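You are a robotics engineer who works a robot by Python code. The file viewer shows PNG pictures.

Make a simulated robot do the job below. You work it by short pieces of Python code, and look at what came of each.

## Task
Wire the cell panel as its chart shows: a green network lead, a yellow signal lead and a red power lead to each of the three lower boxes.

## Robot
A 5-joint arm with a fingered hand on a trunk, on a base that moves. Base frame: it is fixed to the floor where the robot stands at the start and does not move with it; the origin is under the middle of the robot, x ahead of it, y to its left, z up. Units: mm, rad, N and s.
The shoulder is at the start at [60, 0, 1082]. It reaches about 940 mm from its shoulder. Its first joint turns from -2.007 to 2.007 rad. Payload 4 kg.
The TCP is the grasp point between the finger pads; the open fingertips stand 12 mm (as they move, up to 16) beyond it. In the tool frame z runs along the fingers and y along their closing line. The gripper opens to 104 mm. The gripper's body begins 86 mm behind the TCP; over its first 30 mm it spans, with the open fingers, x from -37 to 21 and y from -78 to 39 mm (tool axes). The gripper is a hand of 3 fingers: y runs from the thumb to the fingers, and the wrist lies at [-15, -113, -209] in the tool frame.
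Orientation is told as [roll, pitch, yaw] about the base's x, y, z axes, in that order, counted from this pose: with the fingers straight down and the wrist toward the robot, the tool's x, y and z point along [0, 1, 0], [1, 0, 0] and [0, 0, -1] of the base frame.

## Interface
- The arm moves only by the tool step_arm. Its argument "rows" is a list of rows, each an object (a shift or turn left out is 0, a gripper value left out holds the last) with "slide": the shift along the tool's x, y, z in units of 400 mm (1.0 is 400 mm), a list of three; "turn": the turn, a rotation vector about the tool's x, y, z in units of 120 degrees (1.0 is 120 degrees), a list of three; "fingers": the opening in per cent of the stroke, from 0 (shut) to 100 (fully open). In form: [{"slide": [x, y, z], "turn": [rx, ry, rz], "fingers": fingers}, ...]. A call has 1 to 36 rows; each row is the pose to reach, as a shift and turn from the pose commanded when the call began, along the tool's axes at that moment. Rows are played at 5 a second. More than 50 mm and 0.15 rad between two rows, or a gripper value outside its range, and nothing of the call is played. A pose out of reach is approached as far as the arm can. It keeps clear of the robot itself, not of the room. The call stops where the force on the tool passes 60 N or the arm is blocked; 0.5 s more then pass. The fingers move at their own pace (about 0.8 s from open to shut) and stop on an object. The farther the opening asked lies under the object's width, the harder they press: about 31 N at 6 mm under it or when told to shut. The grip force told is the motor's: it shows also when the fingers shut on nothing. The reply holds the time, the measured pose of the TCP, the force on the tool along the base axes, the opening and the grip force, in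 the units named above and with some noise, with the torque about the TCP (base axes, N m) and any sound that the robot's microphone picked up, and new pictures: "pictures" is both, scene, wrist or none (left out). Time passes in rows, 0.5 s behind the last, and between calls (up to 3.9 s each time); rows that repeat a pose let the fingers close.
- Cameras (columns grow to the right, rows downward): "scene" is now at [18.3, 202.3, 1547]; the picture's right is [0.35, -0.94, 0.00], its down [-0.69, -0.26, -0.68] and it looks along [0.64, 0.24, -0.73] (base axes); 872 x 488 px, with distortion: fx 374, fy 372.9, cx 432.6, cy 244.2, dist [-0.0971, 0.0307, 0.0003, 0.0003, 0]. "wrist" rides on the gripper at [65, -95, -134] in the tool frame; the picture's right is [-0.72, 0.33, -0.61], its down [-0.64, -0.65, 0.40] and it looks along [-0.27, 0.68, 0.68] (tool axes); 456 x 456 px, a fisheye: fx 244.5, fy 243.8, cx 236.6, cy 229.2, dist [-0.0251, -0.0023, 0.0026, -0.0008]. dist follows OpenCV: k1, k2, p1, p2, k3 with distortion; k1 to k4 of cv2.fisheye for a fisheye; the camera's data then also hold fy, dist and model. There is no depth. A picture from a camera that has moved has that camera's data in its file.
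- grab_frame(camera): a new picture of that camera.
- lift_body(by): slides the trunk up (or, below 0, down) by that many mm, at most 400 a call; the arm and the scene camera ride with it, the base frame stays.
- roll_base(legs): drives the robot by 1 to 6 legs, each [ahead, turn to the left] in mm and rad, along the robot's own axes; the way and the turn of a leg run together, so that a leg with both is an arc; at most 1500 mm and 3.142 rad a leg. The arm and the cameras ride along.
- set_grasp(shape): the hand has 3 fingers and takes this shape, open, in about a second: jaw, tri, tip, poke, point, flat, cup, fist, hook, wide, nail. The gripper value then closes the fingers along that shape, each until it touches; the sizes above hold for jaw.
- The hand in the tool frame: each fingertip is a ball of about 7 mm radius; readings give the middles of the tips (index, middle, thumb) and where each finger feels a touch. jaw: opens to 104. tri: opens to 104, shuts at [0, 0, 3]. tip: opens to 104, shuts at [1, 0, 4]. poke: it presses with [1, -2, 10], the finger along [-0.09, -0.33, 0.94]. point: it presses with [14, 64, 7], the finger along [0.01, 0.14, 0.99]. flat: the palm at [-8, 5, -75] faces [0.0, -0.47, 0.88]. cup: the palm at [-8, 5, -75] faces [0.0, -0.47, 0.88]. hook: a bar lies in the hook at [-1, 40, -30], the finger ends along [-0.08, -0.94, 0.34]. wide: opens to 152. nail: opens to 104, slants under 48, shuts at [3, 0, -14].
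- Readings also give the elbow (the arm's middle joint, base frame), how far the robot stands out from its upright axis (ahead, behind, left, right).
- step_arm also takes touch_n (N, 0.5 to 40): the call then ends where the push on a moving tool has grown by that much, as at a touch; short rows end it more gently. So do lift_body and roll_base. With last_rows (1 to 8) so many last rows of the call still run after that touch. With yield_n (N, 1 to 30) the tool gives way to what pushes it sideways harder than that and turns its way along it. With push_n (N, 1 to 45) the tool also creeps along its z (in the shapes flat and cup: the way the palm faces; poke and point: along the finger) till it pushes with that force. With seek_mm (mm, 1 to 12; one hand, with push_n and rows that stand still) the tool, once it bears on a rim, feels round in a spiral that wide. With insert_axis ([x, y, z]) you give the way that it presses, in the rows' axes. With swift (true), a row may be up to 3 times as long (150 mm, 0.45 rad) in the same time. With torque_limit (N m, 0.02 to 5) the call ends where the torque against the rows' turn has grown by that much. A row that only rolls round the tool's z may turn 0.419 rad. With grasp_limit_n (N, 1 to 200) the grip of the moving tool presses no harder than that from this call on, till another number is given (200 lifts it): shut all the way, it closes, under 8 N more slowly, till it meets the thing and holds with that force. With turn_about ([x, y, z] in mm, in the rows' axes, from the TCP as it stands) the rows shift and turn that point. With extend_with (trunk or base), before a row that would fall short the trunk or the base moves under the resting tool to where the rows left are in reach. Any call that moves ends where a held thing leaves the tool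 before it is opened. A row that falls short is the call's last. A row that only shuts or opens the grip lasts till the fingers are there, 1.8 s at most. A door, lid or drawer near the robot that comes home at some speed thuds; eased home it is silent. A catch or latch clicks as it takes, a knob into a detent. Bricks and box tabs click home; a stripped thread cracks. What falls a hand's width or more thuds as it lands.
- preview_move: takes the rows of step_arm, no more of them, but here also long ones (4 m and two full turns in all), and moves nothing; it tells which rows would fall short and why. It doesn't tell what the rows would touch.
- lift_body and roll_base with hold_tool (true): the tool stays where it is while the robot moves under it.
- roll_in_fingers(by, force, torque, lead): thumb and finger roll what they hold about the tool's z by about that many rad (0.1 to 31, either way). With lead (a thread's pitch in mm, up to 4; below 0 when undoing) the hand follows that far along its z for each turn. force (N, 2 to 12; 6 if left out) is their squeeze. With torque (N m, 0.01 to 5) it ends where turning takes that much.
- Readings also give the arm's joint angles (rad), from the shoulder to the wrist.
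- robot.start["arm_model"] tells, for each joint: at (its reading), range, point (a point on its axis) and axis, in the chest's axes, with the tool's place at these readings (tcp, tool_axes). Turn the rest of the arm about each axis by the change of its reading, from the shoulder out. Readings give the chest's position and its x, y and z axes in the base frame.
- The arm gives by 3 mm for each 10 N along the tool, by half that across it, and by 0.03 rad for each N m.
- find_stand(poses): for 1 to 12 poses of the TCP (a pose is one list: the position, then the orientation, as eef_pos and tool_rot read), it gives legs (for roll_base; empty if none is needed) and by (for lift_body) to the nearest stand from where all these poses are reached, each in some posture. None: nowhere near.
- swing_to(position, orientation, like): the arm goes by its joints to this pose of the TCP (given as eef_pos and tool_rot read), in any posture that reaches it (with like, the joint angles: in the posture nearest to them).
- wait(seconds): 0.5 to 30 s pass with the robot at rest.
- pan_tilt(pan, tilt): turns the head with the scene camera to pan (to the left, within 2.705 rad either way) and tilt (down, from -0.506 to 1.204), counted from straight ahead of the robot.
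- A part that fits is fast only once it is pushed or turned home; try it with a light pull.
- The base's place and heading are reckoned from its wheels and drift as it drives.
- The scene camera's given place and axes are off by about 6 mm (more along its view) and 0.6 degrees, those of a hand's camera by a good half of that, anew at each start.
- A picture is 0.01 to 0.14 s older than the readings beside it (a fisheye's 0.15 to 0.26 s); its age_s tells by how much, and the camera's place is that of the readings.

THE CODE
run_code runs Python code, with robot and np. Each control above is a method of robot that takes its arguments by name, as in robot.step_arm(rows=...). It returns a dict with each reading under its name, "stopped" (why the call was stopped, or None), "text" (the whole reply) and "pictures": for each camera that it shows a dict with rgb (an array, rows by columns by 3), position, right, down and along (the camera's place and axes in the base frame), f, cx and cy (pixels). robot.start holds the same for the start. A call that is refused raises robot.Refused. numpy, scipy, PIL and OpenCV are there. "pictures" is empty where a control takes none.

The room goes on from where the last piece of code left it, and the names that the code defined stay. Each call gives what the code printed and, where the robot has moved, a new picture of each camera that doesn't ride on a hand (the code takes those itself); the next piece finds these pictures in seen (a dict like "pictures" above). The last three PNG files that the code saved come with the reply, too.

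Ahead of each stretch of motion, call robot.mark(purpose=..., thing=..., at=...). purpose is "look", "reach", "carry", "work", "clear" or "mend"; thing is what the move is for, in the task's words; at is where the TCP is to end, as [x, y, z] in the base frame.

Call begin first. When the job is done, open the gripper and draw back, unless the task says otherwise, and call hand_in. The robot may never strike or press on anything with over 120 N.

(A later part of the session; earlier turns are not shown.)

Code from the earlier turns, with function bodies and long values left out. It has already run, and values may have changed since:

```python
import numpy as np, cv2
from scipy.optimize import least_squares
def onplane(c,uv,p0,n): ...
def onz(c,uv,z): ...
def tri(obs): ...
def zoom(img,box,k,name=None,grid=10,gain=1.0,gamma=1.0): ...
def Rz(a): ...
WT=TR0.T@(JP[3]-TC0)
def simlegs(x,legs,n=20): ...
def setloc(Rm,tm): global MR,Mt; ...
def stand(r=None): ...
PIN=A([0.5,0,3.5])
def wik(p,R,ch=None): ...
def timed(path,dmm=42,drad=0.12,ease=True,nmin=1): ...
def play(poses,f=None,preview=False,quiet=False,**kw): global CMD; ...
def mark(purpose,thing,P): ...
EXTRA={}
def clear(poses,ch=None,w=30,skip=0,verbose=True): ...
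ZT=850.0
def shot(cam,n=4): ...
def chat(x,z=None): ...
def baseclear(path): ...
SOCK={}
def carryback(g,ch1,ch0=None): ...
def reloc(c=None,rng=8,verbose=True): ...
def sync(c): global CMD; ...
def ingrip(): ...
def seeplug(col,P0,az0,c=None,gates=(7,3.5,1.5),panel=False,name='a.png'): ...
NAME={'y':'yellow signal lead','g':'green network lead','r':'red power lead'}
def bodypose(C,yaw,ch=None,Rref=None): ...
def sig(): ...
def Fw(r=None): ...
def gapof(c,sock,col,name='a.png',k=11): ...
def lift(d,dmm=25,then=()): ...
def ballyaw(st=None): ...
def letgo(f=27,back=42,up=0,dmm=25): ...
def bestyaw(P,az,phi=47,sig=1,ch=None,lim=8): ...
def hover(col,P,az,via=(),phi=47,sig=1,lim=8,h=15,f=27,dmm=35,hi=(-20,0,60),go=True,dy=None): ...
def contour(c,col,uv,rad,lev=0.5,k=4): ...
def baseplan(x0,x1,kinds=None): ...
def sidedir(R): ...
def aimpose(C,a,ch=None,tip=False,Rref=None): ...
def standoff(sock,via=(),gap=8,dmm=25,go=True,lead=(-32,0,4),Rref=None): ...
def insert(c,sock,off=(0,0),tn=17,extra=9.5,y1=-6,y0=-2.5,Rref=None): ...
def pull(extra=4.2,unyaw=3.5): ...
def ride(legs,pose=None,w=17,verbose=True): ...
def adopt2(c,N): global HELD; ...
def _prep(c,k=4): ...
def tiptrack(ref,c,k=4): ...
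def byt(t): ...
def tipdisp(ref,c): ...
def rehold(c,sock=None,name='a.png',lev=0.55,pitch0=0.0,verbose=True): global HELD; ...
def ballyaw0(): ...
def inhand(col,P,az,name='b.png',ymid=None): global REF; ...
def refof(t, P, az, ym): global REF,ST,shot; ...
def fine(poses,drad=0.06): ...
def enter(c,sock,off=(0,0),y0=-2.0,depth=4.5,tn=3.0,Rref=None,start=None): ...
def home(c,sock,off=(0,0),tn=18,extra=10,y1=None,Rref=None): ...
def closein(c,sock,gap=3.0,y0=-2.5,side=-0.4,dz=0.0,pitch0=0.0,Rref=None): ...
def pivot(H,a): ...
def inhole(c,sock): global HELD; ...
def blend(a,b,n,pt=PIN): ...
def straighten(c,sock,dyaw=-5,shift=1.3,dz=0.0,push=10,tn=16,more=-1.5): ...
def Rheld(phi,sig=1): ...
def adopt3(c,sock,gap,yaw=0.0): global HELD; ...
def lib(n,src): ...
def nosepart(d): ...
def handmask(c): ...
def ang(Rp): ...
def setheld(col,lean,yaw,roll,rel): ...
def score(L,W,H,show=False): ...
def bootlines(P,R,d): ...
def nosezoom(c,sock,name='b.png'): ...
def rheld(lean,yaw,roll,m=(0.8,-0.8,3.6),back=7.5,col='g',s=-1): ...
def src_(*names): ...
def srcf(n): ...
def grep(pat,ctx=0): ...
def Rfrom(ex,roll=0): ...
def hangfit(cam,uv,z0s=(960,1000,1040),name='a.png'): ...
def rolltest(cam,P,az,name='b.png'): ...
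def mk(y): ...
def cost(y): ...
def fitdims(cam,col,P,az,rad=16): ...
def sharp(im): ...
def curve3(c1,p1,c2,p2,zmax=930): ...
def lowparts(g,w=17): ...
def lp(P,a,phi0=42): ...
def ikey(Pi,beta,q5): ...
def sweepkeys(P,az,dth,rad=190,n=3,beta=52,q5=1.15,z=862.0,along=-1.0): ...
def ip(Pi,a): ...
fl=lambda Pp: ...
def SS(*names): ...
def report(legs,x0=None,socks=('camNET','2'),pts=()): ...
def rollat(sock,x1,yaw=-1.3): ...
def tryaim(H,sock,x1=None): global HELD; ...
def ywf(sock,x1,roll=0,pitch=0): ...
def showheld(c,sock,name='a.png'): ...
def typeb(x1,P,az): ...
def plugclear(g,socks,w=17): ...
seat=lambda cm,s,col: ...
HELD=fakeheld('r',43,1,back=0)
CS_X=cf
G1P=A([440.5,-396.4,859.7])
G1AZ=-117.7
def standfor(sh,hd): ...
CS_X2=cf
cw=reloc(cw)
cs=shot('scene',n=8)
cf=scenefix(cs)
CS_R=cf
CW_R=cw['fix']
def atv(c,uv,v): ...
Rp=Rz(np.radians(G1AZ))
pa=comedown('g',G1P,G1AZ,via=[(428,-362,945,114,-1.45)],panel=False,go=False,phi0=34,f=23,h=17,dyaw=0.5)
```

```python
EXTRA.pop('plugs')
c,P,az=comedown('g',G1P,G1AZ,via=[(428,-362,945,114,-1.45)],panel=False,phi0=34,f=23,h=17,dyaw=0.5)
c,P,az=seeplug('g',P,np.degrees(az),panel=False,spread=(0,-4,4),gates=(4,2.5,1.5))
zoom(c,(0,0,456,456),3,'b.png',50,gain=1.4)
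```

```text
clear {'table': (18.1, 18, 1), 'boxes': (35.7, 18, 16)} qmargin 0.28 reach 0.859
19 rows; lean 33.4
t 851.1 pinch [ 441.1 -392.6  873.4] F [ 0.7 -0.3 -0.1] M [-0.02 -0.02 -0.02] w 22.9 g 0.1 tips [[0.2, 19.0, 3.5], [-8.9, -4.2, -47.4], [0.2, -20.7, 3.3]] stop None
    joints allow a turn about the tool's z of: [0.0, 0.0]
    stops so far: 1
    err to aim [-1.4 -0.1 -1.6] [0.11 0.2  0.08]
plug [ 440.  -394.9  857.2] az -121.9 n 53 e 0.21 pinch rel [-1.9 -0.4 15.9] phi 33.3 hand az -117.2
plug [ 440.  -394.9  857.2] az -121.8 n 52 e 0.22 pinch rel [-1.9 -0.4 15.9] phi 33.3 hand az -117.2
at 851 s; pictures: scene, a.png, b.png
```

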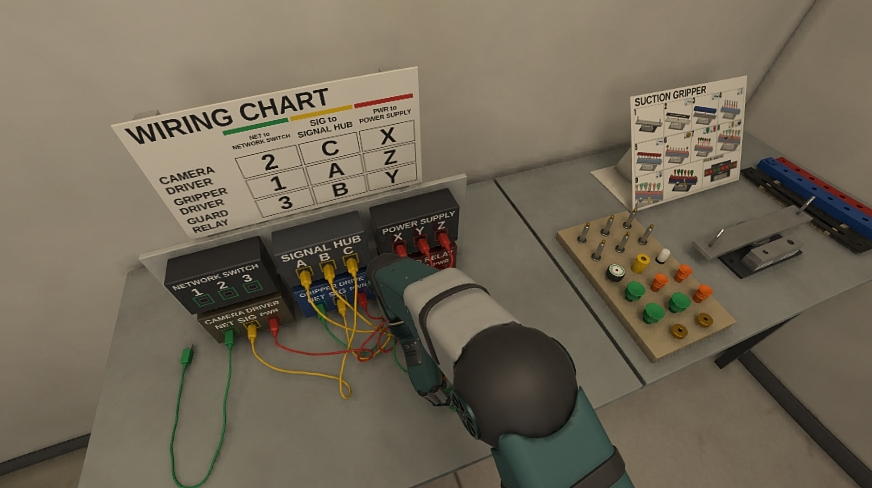

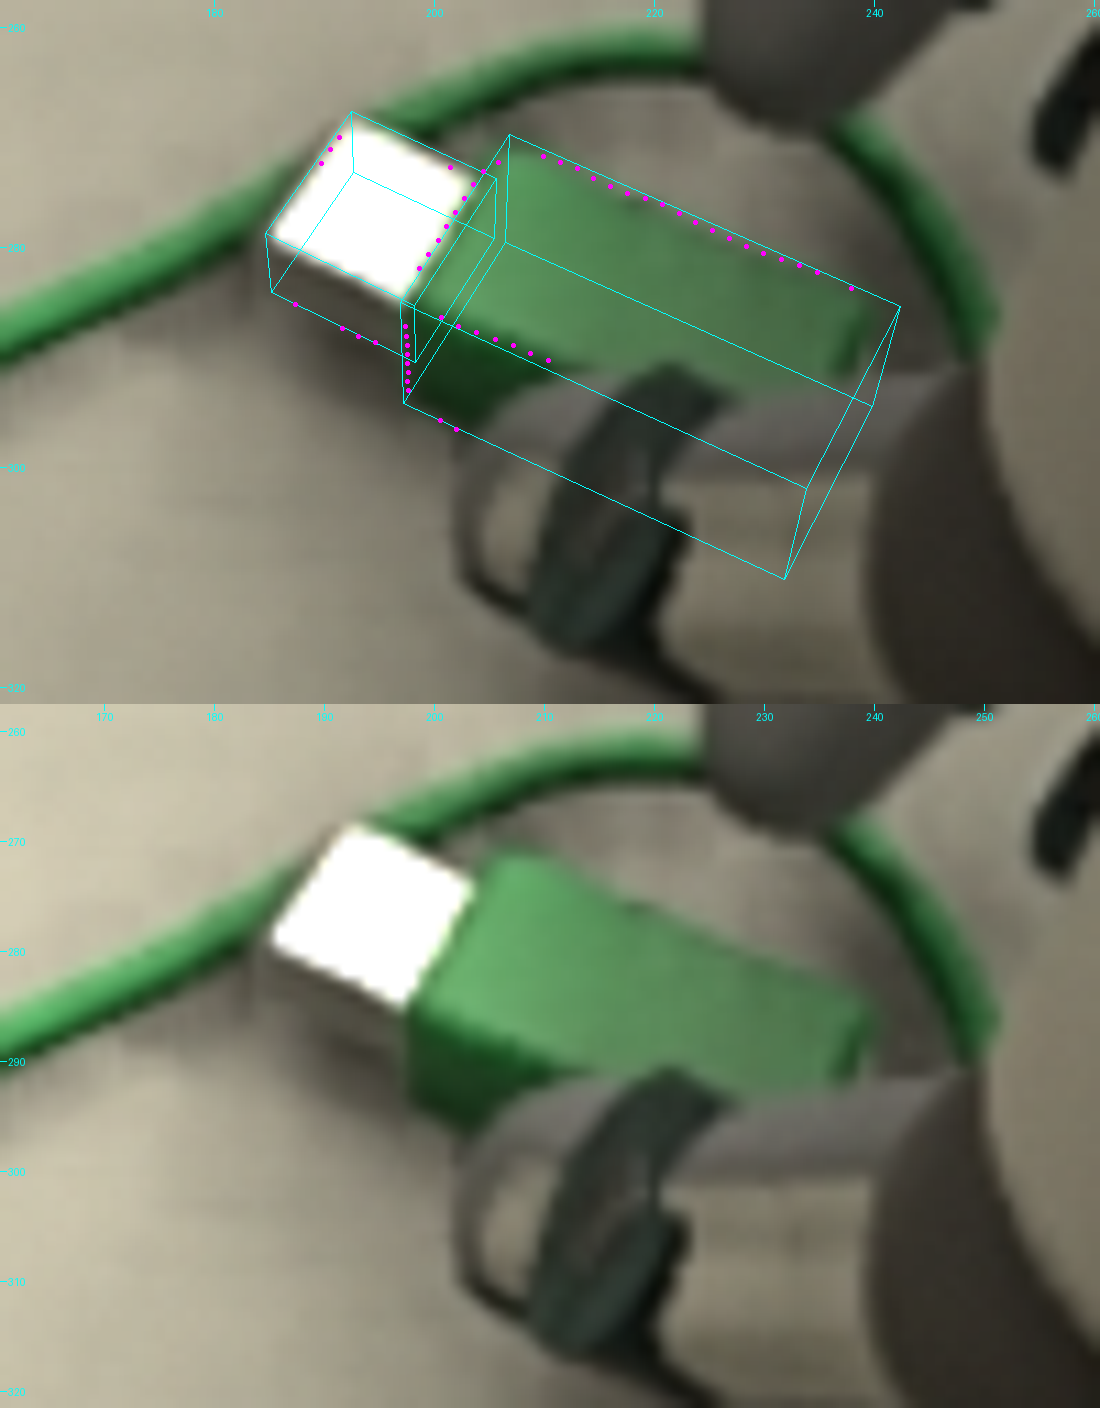

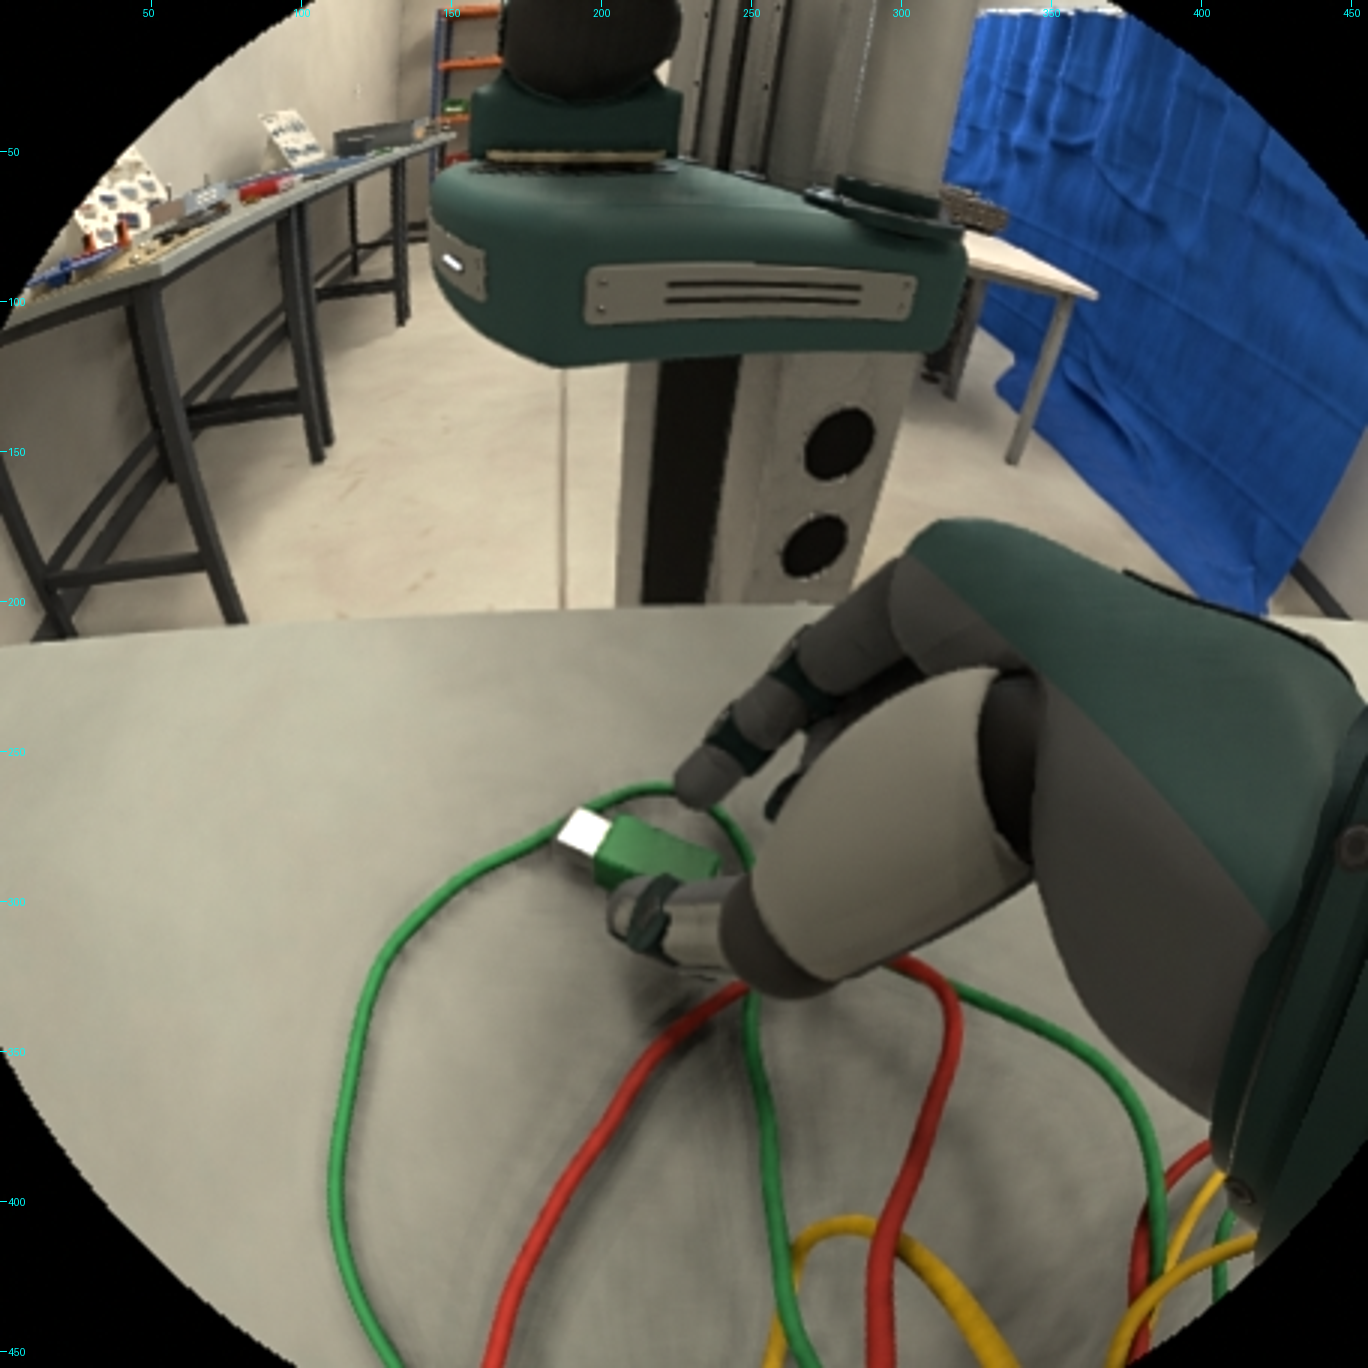

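```python
ok=descend(c,P,az+np.radians(1.5),back=2.3,side=-.2,hyaw=np.radians(-2)); print(ok)
c=wshot(False); p,R=c['tool']; dz=(p+R@PIN)[2]-859.7; print('dz',dz.round(1))
c,P2,az2=seeplug('g',P+[0,0,0],np.degrees(az),panel=False,spread=(0,-4,4),gates=(4,2.5,1.5))
```

```text
lean -> 36.5
t 853.5 pinch [ 442.7 -390.9  858.3] F [ 0.6 -0.1  0.4] M [-0.   -0.02 -0.04] w 22.7 g 0.1 tips [[0.2, 19.0, 3.5], [-8.9, -4.2, -47.4], [1.2, -20.4, 2.6]] stop stopped in row 10: the force on the tool changed by as much as was asked; the commanded pose now lies on the row's line, as far along as the tool got
    touch: [-, -, [-4.8, -22.5, 11.6]]
    joints allow a turn about the tool's z of: [0.0, 0.0]
    stops so far: 1
    stopped in row 10: the force on the tool changed by as much as was asked; the commanded pose now lies on the row's line, as far along as the tool got
    err to aim [1.7 1.9 6.7] [-0.05 -0.12 -0.12]
True
dz -1.6
plug [ 440.6 -395.4  857.2] az -119.7 n 74 e 0.25 pinch rel [-3.2  0.2  0.9] phi 36.4 hand az -119.1
at 853 s; pictures: scene, a.png
```

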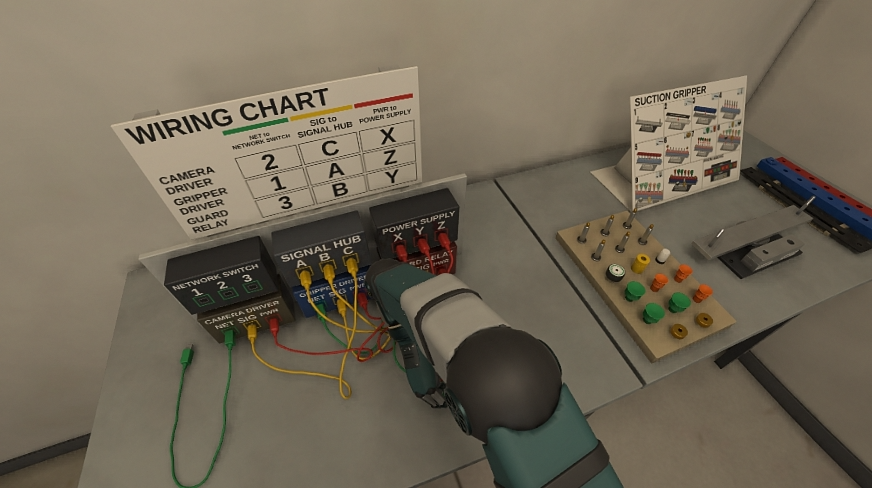

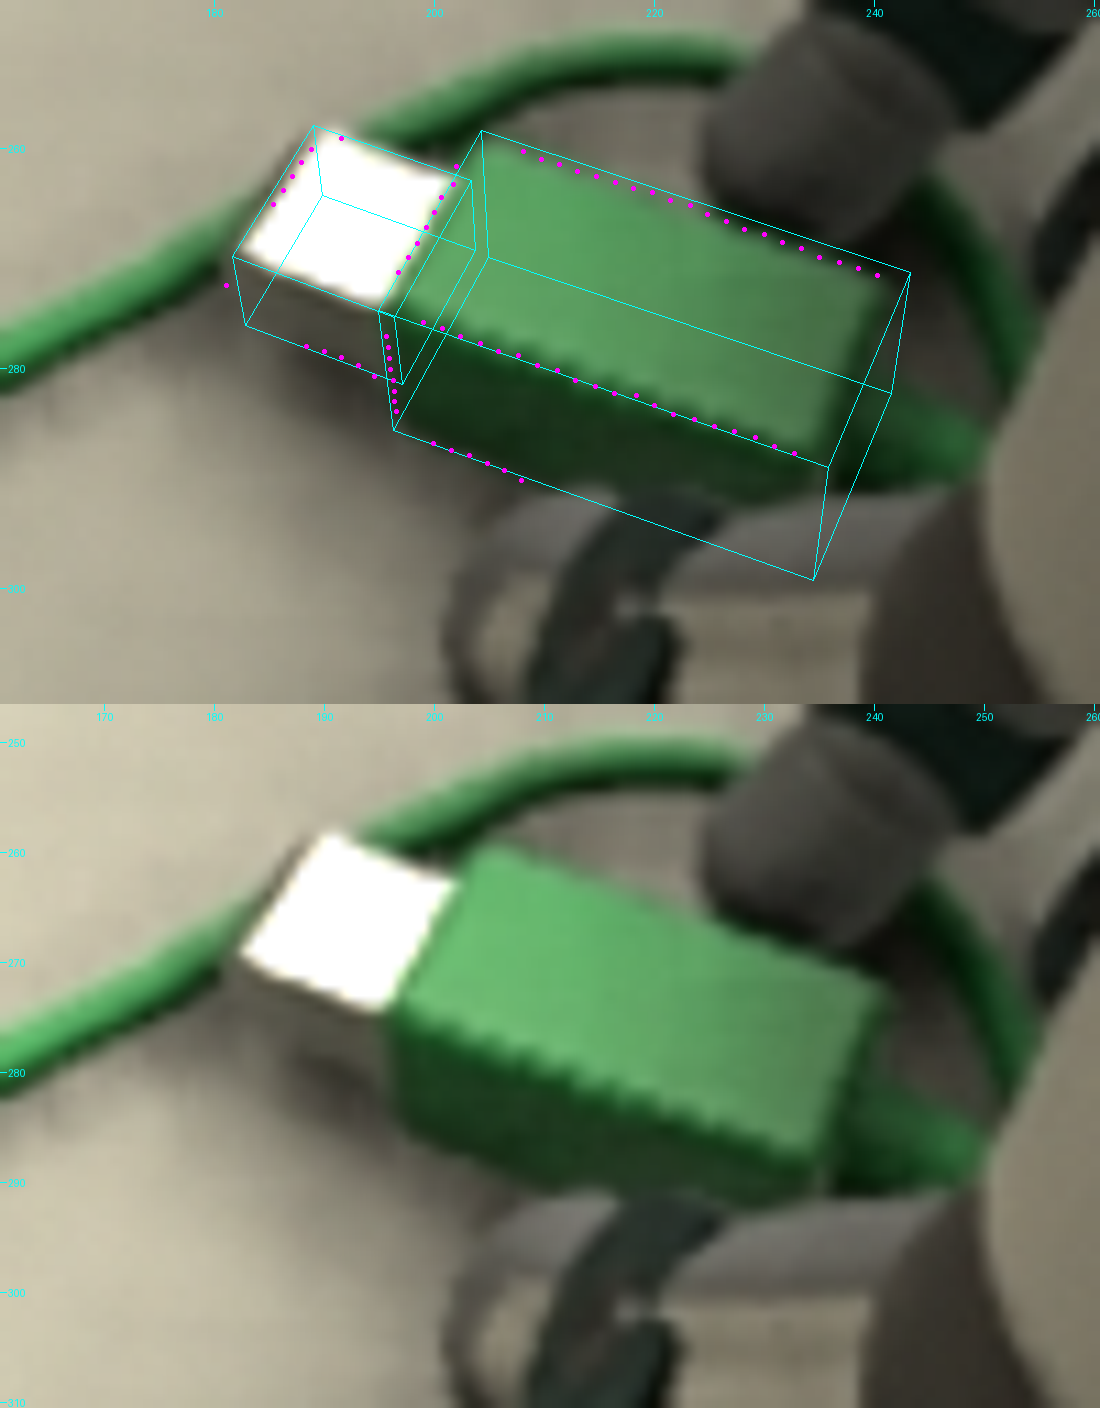

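```python
setloc(MR.copy(),Mt+[0,0,-dz])
lib(79,'''
def pinch2(c,P,az,col,back=2.6,side=0.2,up=0.2,dyaw=0.0,panel=True,f=27):
    """centre the open tips on the plug, close softly, then squeeze; fit it lying in the hand"""
    global HELD
    sync(c); p,R=cmdpose(); P0=p+R@PIN; T=P+Rz(az)@A([-back,side,0]); T[2]=P0[2]+up; Ri=Rz(np.radians(dyaw))@R; g=fit5(T,Ri,Ri[:,1])[:2]
    play([g,g,g],f=[f,0,0],grasp_limit_n=3.5); play([g],f=0,grasp_limit_n=200)
    c=wshot(panel); p,R=c['tool']; dz=0 if panel else (p+R@PIN)[2]-859.7-up; Pw=p+R@PIN+Rz(az)@A([back,-side,0]); Pw[2]=ZT+DIM[col]['H']/2+dz
    (Pw,Rp),x,K,e,sd=edgefit(c['fix'],Pw,Rz(az+.05),DIM['g'],E6[[0,1,5]],iters=(3,2,1.2,1),mask=handmask(c)); showbox(c['fix'],Pw,Rp,K)
    HELD=dict(col=col,P=R.T@(Pw-p),R=R.T@Rp,by=0); print(heldinfo(),len(K),round(e,2),'dz %.1f'%dz)
    return c
''')
c,P2,az2=seeplug('g',P2,np.degrees(az2),panel=False,spread=(0,-3,3),gates=(3,2,1.5))
```

```text
plug [ 439.4 -395.5  857.2] az -119.5 n 73 e 0.23 pinch rel [-3.8  1.2  2.5] phi 36.4 hand az -119.1
at 853 s; pictures: a.png
```

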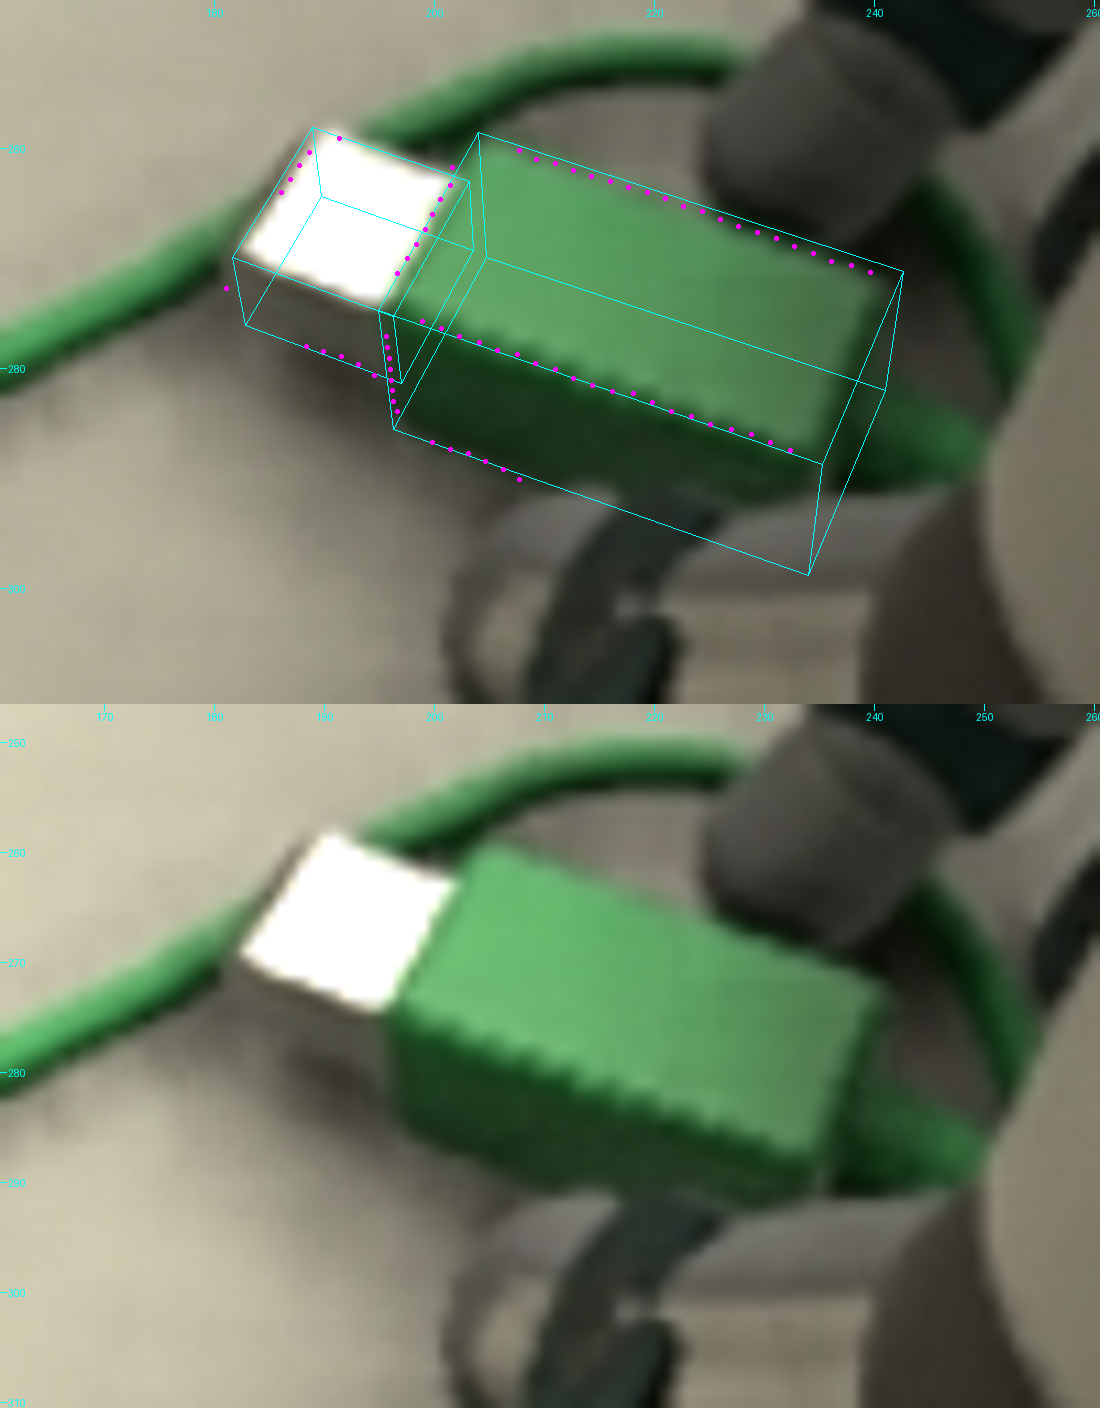

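```python
c=pinch2(c,P2,az2,'g',back=2.5,side=0.2,up=.7,panel=False,f=23); print(ST['grasp_force'],ST['grip_width'])
```

```text
t 854.9 pinch [ 440.2 -392.5  860.8] F [-0.  -1.4  0.7] M [ 0.02 -0.02 -0.01] w 11.4 g 4.2 tips [[0.8, 13.4, 4.0], [-8.6, -2.7, -52.4], [0.4, -13.3, 2.4]] stop None
    mean force: [-0.01, 0.17, 0.2]
    touch: [[1.1, 8.1, 3.2], -, [-0.2, -8.1, 3.7]]
    joints allow a turn about the tool's z of: [0.0, 0.0]
    stops so far: 1
    err to aim [-0.6  1.   0.4] [-0.16  0.07 -0.19]
t 855.6 pinch [ 440.2 -392.5  860.7] F [-0.5  0.2 -0.4] M [ 0.03 -0.02 -0.01] w 9.1 g 31.0 tips [[0.6, 12.0, 4.1], [-9.2, -1.9, -55.8], [-0.7, -12.2, 3.0]] stop None
    mean force: [0.31, 0.14, 0.25]
    touch: [[1.1, 9.8, 4.3], -, [-0.8, -6.4, 2.7]]
    joints allow a turn about the tool's z of: [0.0, 0.0]
    stops so far: 1
    err to aim [-0.6  1.   0.3] [-0.16  0.07 -0.19]
lean 36.4 yaw -0.1 roll -0.2 pinch rel [-1.9  1.   3.2] 53 0.18 dz 1.4
31.0 9.1
at 856 s; pictures: scene, a.png
```

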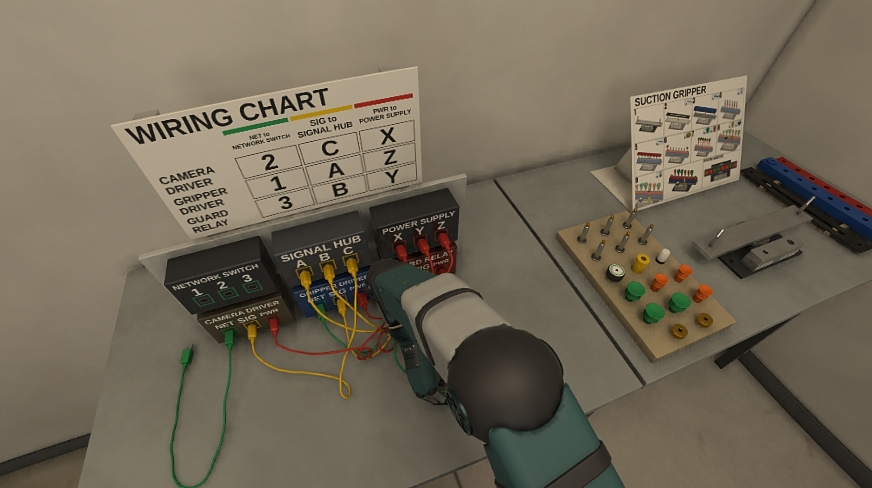

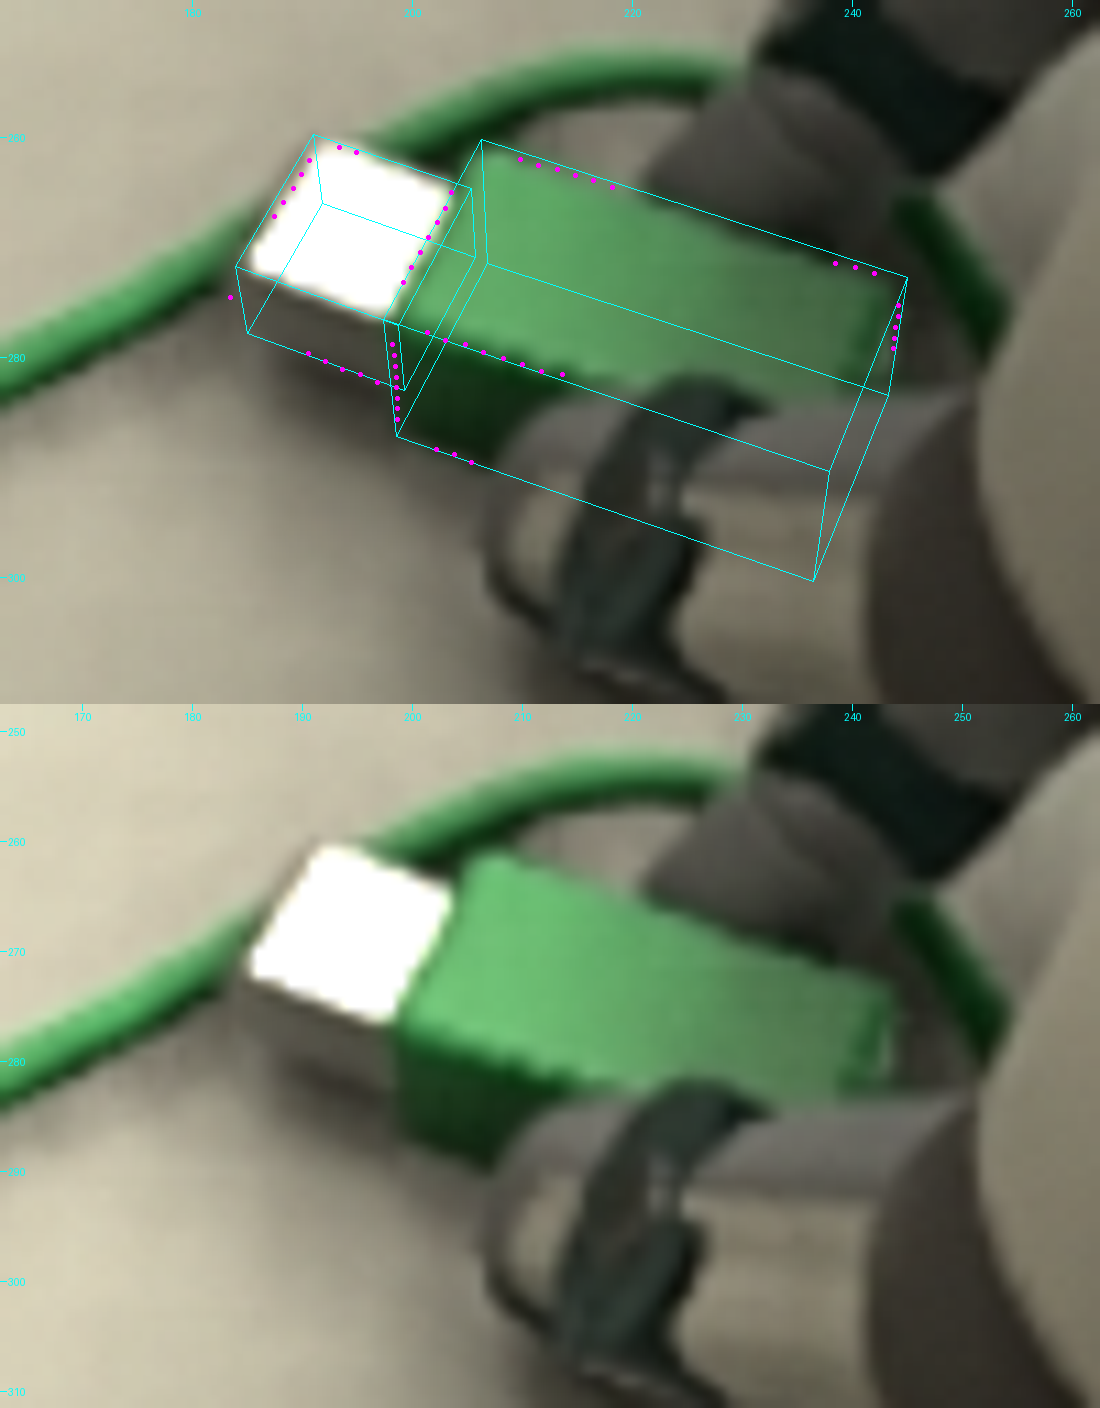

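```python
HELD_G1=dict(HELD)
for D in (720,750,780):
    f=lambda a:ywf('1',standfor(SOCK['1'][:2]+[-22,0]-D*dirn(a,0)[:2],-130))
    out=[]
    for a in (-46,-48,-50,-52,-54):
        sh=SOCK['1'][:2]+[-22,0]-D*dirn(a,0)[:2]; x=standfor(sh,-130)
        try: out.append((a,sh.round().tolist(),f(a),baseclear([x])))
        except Exception as e: out.append((a,None))
    print(D); [print('  ',o) for o in out]
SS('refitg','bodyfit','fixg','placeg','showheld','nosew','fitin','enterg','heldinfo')
```

```text
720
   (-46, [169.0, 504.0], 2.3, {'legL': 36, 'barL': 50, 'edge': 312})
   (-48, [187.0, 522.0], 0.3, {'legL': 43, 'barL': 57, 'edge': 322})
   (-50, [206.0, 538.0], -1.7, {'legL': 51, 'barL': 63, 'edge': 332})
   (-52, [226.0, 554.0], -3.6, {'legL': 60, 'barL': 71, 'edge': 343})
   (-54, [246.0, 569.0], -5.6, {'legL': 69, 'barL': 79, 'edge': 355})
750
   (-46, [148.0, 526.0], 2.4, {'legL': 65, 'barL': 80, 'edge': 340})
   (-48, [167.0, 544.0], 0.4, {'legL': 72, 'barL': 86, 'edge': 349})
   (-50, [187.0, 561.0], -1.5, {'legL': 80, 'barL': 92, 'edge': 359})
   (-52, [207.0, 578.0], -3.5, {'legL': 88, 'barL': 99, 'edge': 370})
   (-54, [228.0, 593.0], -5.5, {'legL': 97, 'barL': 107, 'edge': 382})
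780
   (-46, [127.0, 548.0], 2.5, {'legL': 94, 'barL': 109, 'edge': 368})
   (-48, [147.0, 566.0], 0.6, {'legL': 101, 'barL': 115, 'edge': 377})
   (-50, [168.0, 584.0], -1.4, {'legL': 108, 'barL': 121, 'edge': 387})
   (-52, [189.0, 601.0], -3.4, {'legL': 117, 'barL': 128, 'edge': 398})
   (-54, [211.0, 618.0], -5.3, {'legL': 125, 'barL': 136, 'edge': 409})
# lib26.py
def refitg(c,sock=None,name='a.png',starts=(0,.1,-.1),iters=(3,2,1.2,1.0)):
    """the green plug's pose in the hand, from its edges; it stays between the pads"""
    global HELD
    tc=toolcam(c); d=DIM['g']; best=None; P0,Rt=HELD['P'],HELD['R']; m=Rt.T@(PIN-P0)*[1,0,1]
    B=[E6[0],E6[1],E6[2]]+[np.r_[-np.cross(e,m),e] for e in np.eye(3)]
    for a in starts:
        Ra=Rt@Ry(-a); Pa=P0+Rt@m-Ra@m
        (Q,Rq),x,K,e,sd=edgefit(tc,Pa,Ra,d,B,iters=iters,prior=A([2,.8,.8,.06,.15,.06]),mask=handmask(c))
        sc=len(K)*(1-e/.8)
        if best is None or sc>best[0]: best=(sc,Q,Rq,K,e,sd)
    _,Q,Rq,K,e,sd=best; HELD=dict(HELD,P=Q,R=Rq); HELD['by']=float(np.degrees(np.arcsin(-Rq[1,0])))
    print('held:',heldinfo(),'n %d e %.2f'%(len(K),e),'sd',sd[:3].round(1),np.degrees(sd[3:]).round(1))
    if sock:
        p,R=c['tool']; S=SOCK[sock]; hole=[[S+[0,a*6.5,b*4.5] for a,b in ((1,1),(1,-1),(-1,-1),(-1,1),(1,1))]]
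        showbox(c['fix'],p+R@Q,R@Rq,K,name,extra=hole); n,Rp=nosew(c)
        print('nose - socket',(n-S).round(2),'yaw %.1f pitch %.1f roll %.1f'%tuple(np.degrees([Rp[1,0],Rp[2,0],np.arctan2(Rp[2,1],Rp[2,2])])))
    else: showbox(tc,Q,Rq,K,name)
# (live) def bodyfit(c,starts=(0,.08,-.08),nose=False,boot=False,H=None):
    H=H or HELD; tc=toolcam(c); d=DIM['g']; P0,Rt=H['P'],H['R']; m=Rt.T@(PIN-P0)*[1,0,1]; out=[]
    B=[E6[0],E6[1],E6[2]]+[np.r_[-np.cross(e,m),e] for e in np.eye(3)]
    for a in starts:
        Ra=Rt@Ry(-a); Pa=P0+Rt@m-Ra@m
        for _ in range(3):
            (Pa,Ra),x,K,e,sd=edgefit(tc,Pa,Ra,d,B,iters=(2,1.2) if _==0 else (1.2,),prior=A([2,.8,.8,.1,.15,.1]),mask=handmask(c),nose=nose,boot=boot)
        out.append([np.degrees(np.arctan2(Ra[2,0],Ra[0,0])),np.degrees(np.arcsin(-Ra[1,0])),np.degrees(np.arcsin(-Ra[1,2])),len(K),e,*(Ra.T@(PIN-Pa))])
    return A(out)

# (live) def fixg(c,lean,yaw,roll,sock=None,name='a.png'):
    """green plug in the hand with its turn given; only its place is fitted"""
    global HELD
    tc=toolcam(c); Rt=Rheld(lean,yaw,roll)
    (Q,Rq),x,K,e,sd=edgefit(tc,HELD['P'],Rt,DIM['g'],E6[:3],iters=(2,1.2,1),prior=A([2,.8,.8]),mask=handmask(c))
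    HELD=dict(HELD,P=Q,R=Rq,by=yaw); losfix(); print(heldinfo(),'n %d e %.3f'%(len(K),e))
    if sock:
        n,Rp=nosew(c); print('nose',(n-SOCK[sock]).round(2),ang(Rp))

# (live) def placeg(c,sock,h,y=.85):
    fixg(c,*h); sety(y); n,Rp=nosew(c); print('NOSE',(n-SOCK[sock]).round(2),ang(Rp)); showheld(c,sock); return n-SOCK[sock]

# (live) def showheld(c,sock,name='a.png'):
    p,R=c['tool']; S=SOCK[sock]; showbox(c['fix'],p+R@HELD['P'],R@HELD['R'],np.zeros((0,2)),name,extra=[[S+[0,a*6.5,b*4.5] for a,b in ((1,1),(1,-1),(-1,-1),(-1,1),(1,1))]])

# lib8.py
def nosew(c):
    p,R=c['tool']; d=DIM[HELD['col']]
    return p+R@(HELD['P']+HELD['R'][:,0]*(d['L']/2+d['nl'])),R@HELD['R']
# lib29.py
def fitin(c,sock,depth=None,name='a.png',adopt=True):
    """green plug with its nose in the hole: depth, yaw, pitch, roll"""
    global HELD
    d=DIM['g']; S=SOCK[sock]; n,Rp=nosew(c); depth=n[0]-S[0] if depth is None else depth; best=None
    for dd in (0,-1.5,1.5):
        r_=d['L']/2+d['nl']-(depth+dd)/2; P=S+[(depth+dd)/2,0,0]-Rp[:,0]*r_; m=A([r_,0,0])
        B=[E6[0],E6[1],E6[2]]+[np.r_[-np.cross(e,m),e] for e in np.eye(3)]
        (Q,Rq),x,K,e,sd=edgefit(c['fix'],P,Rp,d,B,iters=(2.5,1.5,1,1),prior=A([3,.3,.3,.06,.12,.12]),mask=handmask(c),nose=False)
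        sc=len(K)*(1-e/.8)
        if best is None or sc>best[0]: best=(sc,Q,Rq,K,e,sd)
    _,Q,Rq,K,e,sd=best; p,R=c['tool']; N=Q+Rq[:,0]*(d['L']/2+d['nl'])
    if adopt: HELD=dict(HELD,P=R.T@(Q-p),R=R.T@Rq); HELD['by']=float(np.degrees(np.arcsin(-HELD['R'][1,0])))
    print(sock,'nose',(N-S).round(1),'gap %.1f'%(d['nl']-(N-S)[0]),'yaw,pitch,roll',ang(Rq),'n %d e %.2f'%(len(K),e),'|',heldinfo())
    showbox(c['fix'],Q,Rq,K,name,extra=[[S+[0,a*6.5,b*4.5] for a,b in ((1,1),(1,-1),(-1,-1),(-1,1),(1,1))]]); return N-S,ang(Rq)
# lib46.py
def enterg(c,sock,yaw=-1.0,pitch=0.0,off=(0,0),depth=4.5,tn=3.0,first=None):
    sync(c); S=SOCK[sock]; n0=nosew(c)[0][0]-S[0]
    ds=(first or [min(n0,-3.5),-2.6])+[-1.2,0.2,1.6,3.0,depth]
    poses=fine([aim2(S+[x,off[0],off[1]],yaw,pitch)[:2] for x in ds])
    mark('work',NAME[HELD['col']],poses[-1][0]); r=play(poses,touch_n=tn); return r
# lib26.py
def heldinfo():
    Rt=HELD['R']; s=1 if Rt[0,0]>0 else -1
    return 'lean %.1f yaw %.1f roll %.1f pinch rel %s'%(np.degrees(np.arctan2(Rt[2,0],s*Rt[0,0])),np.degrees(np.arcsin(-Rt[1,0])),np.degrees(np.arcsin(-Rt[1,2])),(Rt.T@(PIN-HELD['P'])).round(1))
at 856 s; pictures: none, as the robot has not moved
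```

```python
lib(80,'''
def holdlegs(x0,x1,g,n=3,minc=22,rmax=.965,init=None):
    """reverse arcs from x0 to x1 on which the arm can hold the tool at g and the base stays clear"""
    def sim(y): return simlegs(x0,[[y[2*i]*100,y[2*i+1]] for i in range(n)],10)
    def eq(y): e=sim(y)[-1]; return np.r_[(e[:2]-x1[:2])/100,e[2]-x1[2]]
    def iq(y):
        pa=sim(y); out=[]
        for k,(lo,hi) in LEGS.items(): out+=list((boxd(pa[1:,:2],lo,hi)-326-minc)/100)
        out+=list((boxd(pa[1:,:2],[326,-1900],[980,262])-290)/100)
        if g is not None:
            for x in pa[1:]:
                q,e,rr=wik(g[0],g[1],chat(x)); out+=[(rmax-rr)*7,1.88-abs(q[0])]
        return A(out)
    D=np.linalg.norm(x1[:2]-x0[:2]); s=np.sign((x1[:2]-x0[:2])@A([np.cos(x0[2]),np.sin(x0[2])]))
    y0=init if init is not None else np.tile([s*D/n/100,(x1[2]-x0[2])/n],n)
    r=minimize(lambda y:sum(np.hypot(y[2*i],2*y[2*i+1]) for i in range(n)),y0,constraints=[{'type':'eq','fun':eq},{'type':'ineq','fun':iq}],method='SLSQP',options=dict(maxiter=200))
    legs=[[r.x[2*i]*100,r.x[2*i+1]] for i in range(n)]; print(r.success,np.round(legs,2).tolist(),baseclear(sim(r.x)),'worst %.3f'%iq(r.x).min()); return legs
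def plugax(g):
    a=g[1]@HELD['R'][:,0]; return round(np.degrees(np.arctan2(a[1],a[0]))),round(np.degrees(np.arcsin(a[2])))
''')
keys=[(436,-390,882,138,-2.17),(424,-350,925,117,-1.35),(432,-250,968,98,-.15),(478,-130,985,91,.75),(522,-45,985,90,1.25)]
sync(c); pa=timed(path5(keys),dmm=14,drad=.13); b,qm,rm=clear(pa,w=17); print(len(pa))
for g in pa[::3]+pa[-1:]: print(key5(g).round(1),plugax(g),(g[0]+g[1]@WT).round(),wik(*g)[0][0].round(2))
x1=standfor((183,538),-132); legs=holdlegs(stand(),x1,pa[-1],n=2)
legs3=holdlegs(stand(),x1,pa[-1],n=3)
```

```text
clear {'table': (9.5, 0, 0), 'boxes': (32.8, 0, 16)} qmargin 0.12 reach 0.926
35
[ 439.6 -391.6  866.5  139.7   -2.2] (-120, 0) [ 606. -325. 1029.] -1.43
[ 431.  -383.1  898.5  132.8   -2. ] (-129, 3) [ 582. -313. 1074.] -1.45
[ 425.3 -364.5  915.3  122.7   -1.6] (-145, 2) [ 554. -296. 1108.] -1.49
[ 424.1 -341.5  930.8  114.4   -1.2] (-162, -4) [ 536. -281. 1136.] -1.53
[ 425.8 -312.   946.7  107.2   -0.8] (180, -12) [ 522. -265. 1163.] -1.56
[ 429.1 -276.   960.8  101.1   -0.4] (160, -20) [ 510. -247. 1187.] -1.6
[ 434.7 -235.6  971.3   96.7   -0. ] (140, -25) [ 501. -225. 1203.] -1.65
[ 448.3 -196.6  978.9   93.8    0.3] (123, -28) [ 502. -201. 1214.] -1.69
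[ 465.1 -158.5  983.7   91.8    0.6] (109, -29) [ 508. -174. 1221.] -1.73
[ 482.4 -120.3  985.    90.8    0.8] (96, -29) [ 516. -145. 1223.] -1.77
[501.2 -82.9 985.   90.2   1. ] (85, -29) [ 527. -114. 1223.] -1.8
[519.6 -49.3 985.   90.    1.2] (76, -28) [ 540.  -84. 1223.] -1.83
[522.  -45.  985.   90.    1.3] (75, -28) [ 541.  -81. 1223.] -1.84
False [[-487.18, -0.52], [-487.18, -0.52]] {'legL': 14, 'barL': 35, 'edge': 280} worst -0.418
False [[-324.69, -0.35], [-324.88, -0.35], [-324.78, -0.35]] {'legL': 14, 'barL': 35, 'edge': 279} worst -0.417
at 856 s; pictures: none, as the robot has not moved
```

```python
g=pa[-1]
for x in simlegs(stand(),legs,6):
    q,e,rr=wik(g[0],g[1],chat(x)); print(x[:2].round(),round(np.degrees(x[2])),q.round(2),round(rr,3))
```

```text
[  -7. -364.] -72 [-1.84  0.84  0.99  1.31  1.25] 0.926
[ -28. -286.] -77 [-1.79  0.78  1.09  1.26  1.12] 0.905
[ -42. -206.] -82 [-1.75  0.74  1.16  1.23  0.99] 0.89
[ -49. -125.] -87 [-1.7   0.72  1.21  1.22  0.85] 0.879
[-49. -44.] -92 [-1.65  0.71  1.23  1.21  0.72] 0.875
[-43.  37.] -97 [-1.6   0.71  1.22  1.21  0.58] 0.876
[-29. 117.] -102 [-1.55  0.73  1.19  1.22  0.44] 0.883
[ -8. 196.] -107 [-1.5   0.76  1.14  1.24  0.31] 0.895
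[ 19. 272.] -112 [-1.46  0.8   1.06  1.28  0.18] 0.912
[ 53. 346.] -117 [-1.42  0.87  0.94  1.33  0.05] 0.935
[ 93. 416.] -122 [-1.38  0.96  0.77  1.41 -0.07] 0.961
[139. 483.] -127 [-1.35  1.12  0.48  1.54 -0.19] 0.991
[191. 546.] -132 [-1.32  1.26  0.21  1.67 -0.3 ] 1.025
at 856 s; pictures: none, as the robot has not moved
```

```python
keys=[(436,-390,882,138,-2.17),(424,-350,925,117,-1.35),(432,-250,968,98,-.15),(470,-135,985,90,.9)]
sync(c); pa=timed(path5(keys),dmm=14,drad=.13); g=pa[-1]; print(len(pa),plugax(g))
def twoarc(x0,x1,a):
    s=least_squares(lambda y:(simlegs(x0,[[a,y[0]],[y[1]*100,y[2]]],10)[-1]-x1)*[.01,.01,1],[-.5,np.sign(a)*3,-.3]); return [[a,s.x[0]],[s.x[1]*100,s.x[2]]]
x0=stand()
for hd in (-128,-135,-142):
    x1=standfor((183,538),hd)
    for a in (-600,-670,-740):
        L=twoarc(x0,x1,a); pth=simlegs(x0,L,10); qs=[wik(g[0],g[1],chat(x)) for x in pth[:11]]; ge=carryback(g,chat(pth[10]),chat(pth[-1]))
        mid=carryback(g,chat(pth[10]),chat(pth[15]))
        print(hd,np.round(L,2).tolist(),baseclear(pth),'rr %.3f q1 %.2f q5 %.2f'%(max(q[2] for q in qs),min(q[0][0] for q in qs),qs[-1][0][4]),'tool mid',mid[0].round(),'end',ge[0].round(),plugax(ge))
```

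```text
28 (90, -28)
-128 [[-600.0, -0.68], [-417.5, -0.29]] {'legL': 2, 'barL': 23, 'edge': 268} rr 0.892 q1 -1.75 q5 -0.17 tool mid [505. -10. 988.] end [556. 109. 988.] (74, -28)
-128 [[-670.0, -0.75], [-348.73, -0.22]] {'legL': 3, 'barL': 24, 'edge': 269} rr 0.924 q1 -1.75 q5 -0.27 tool mid [505. -29. 988.] end [549.  75. 988.] (77, -28)
-128 [[-740.0, -0.81], [-279.94, -0.16]] {'legL': 5, 'barL': 26, 'edge': 271} rr 0.960 q1 -1.75 q5 -0.37 tool mid [505. -47. 988.] end [545.  39. 988.] (81, -28)
-135 [[-600.0, -0.64], [-422.68, -0.45]] {'legL': 13, 'barL': 33, 'edge': 278} rr 0.903 q1 -1.75 q5 -0.16 tool mid [471. -42. 988.] end [491.  51. 988.] (64, -28)
-135 [[-670.0, -0.72], [-352.68, -0.37]] {'legL': 13, 'barL': 33, 'edge': 278} rr 0.933 q1 -1.75 q5 -0.27 tool mid [470. -57. 988.] end [482.  21. 988.] (69, -28)
-135 [[-740.0, -0.79], [-282.67, -0.3]] {'legL': 13, 'barL': 34, 'edge': 278} rr 0.967 q1 -1.75 q5 -0.37 tool mid [469. -73. 988.] end [476. -10. 988.] (73, -28)
-142 [[-600.0, -0.6], [-429.14, -0.61]] {'legL': 23, 'barL': 43, 'edge': 289} rr 0.914 q1 -1.75 q5 -0.15 tool mid [433. -72. 988.] end [416.   2. 988.] (55, -28)
-142 [[-670.0, -0.69], [-357.55, -0.53]] {'legL': 22, 'barL': 42, 'edge': 288} rr 0.943 q1 -1.75 q5 -0.26 tool mid [432. -84. 988.] end [407. -24. 988.] (60, -28)
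-142 [[-740.0, -0.77], [-285.95, -0.44]] {'legL': 20, 'barL': 41, 'edge': 286} rr 0.974 q1 -1.75 q5 -0.36 tool mid [431. -97. 988.] end [400. -50. 988.] (65, -28)
at 856 s; pictures: none, as the robot has not moved
```

```python
keys=[(436,-390,882,138,-2.17),(424,-350,925,117,-1.35),(434,-255,968,98,-.15),(482,-150,985,90,.9)]
sync(c); pa=timed(path5(keys),dmm=14,drad=.13); clear(pa,w=17)
mark('carry',NAME['g'],SOCK['1']+[-25,0,0]); r=play(pa,touch_n=3.5)
cs=shot('scene',n=12); cf=scenefix(cs); zoom(cf,(270,240,500,430),8,'a.png',10,gain=1.6)
c=shot('wrist',n=8); zoom(c,(0,0,456,456),3,'b.png',50,gain=1.4)
```

```text
clear {'table': (9.3, 0, 0), 'boxes': (32.7, 0, 16)} qmargin 0.24 reach 0.866
t 868.2 pinch [ 483.1 -149.2  984.2] F [ 0.4  0.4 -0.9] M [ 0.03 -0.02 -0.01] w 8.0 g 31.7 tips [[0.6, 12.0, 4.1], [-8.6, -1.7, -59.1], [-0.7, -12.2, 3.0]] stop None
    touch: [[1.5, 8.6, 4.3], -, [-0.1, -6.9, 2.7]]
    joints allow a turn about the tool's z of: [0.0, 0.0]
    stops so far: 1
    err to aim [ 1.1  0.8 -0.8] [ 0.07 -0.08 -0.15]
at 868 s; pictures: scene, a.png, b.png
```

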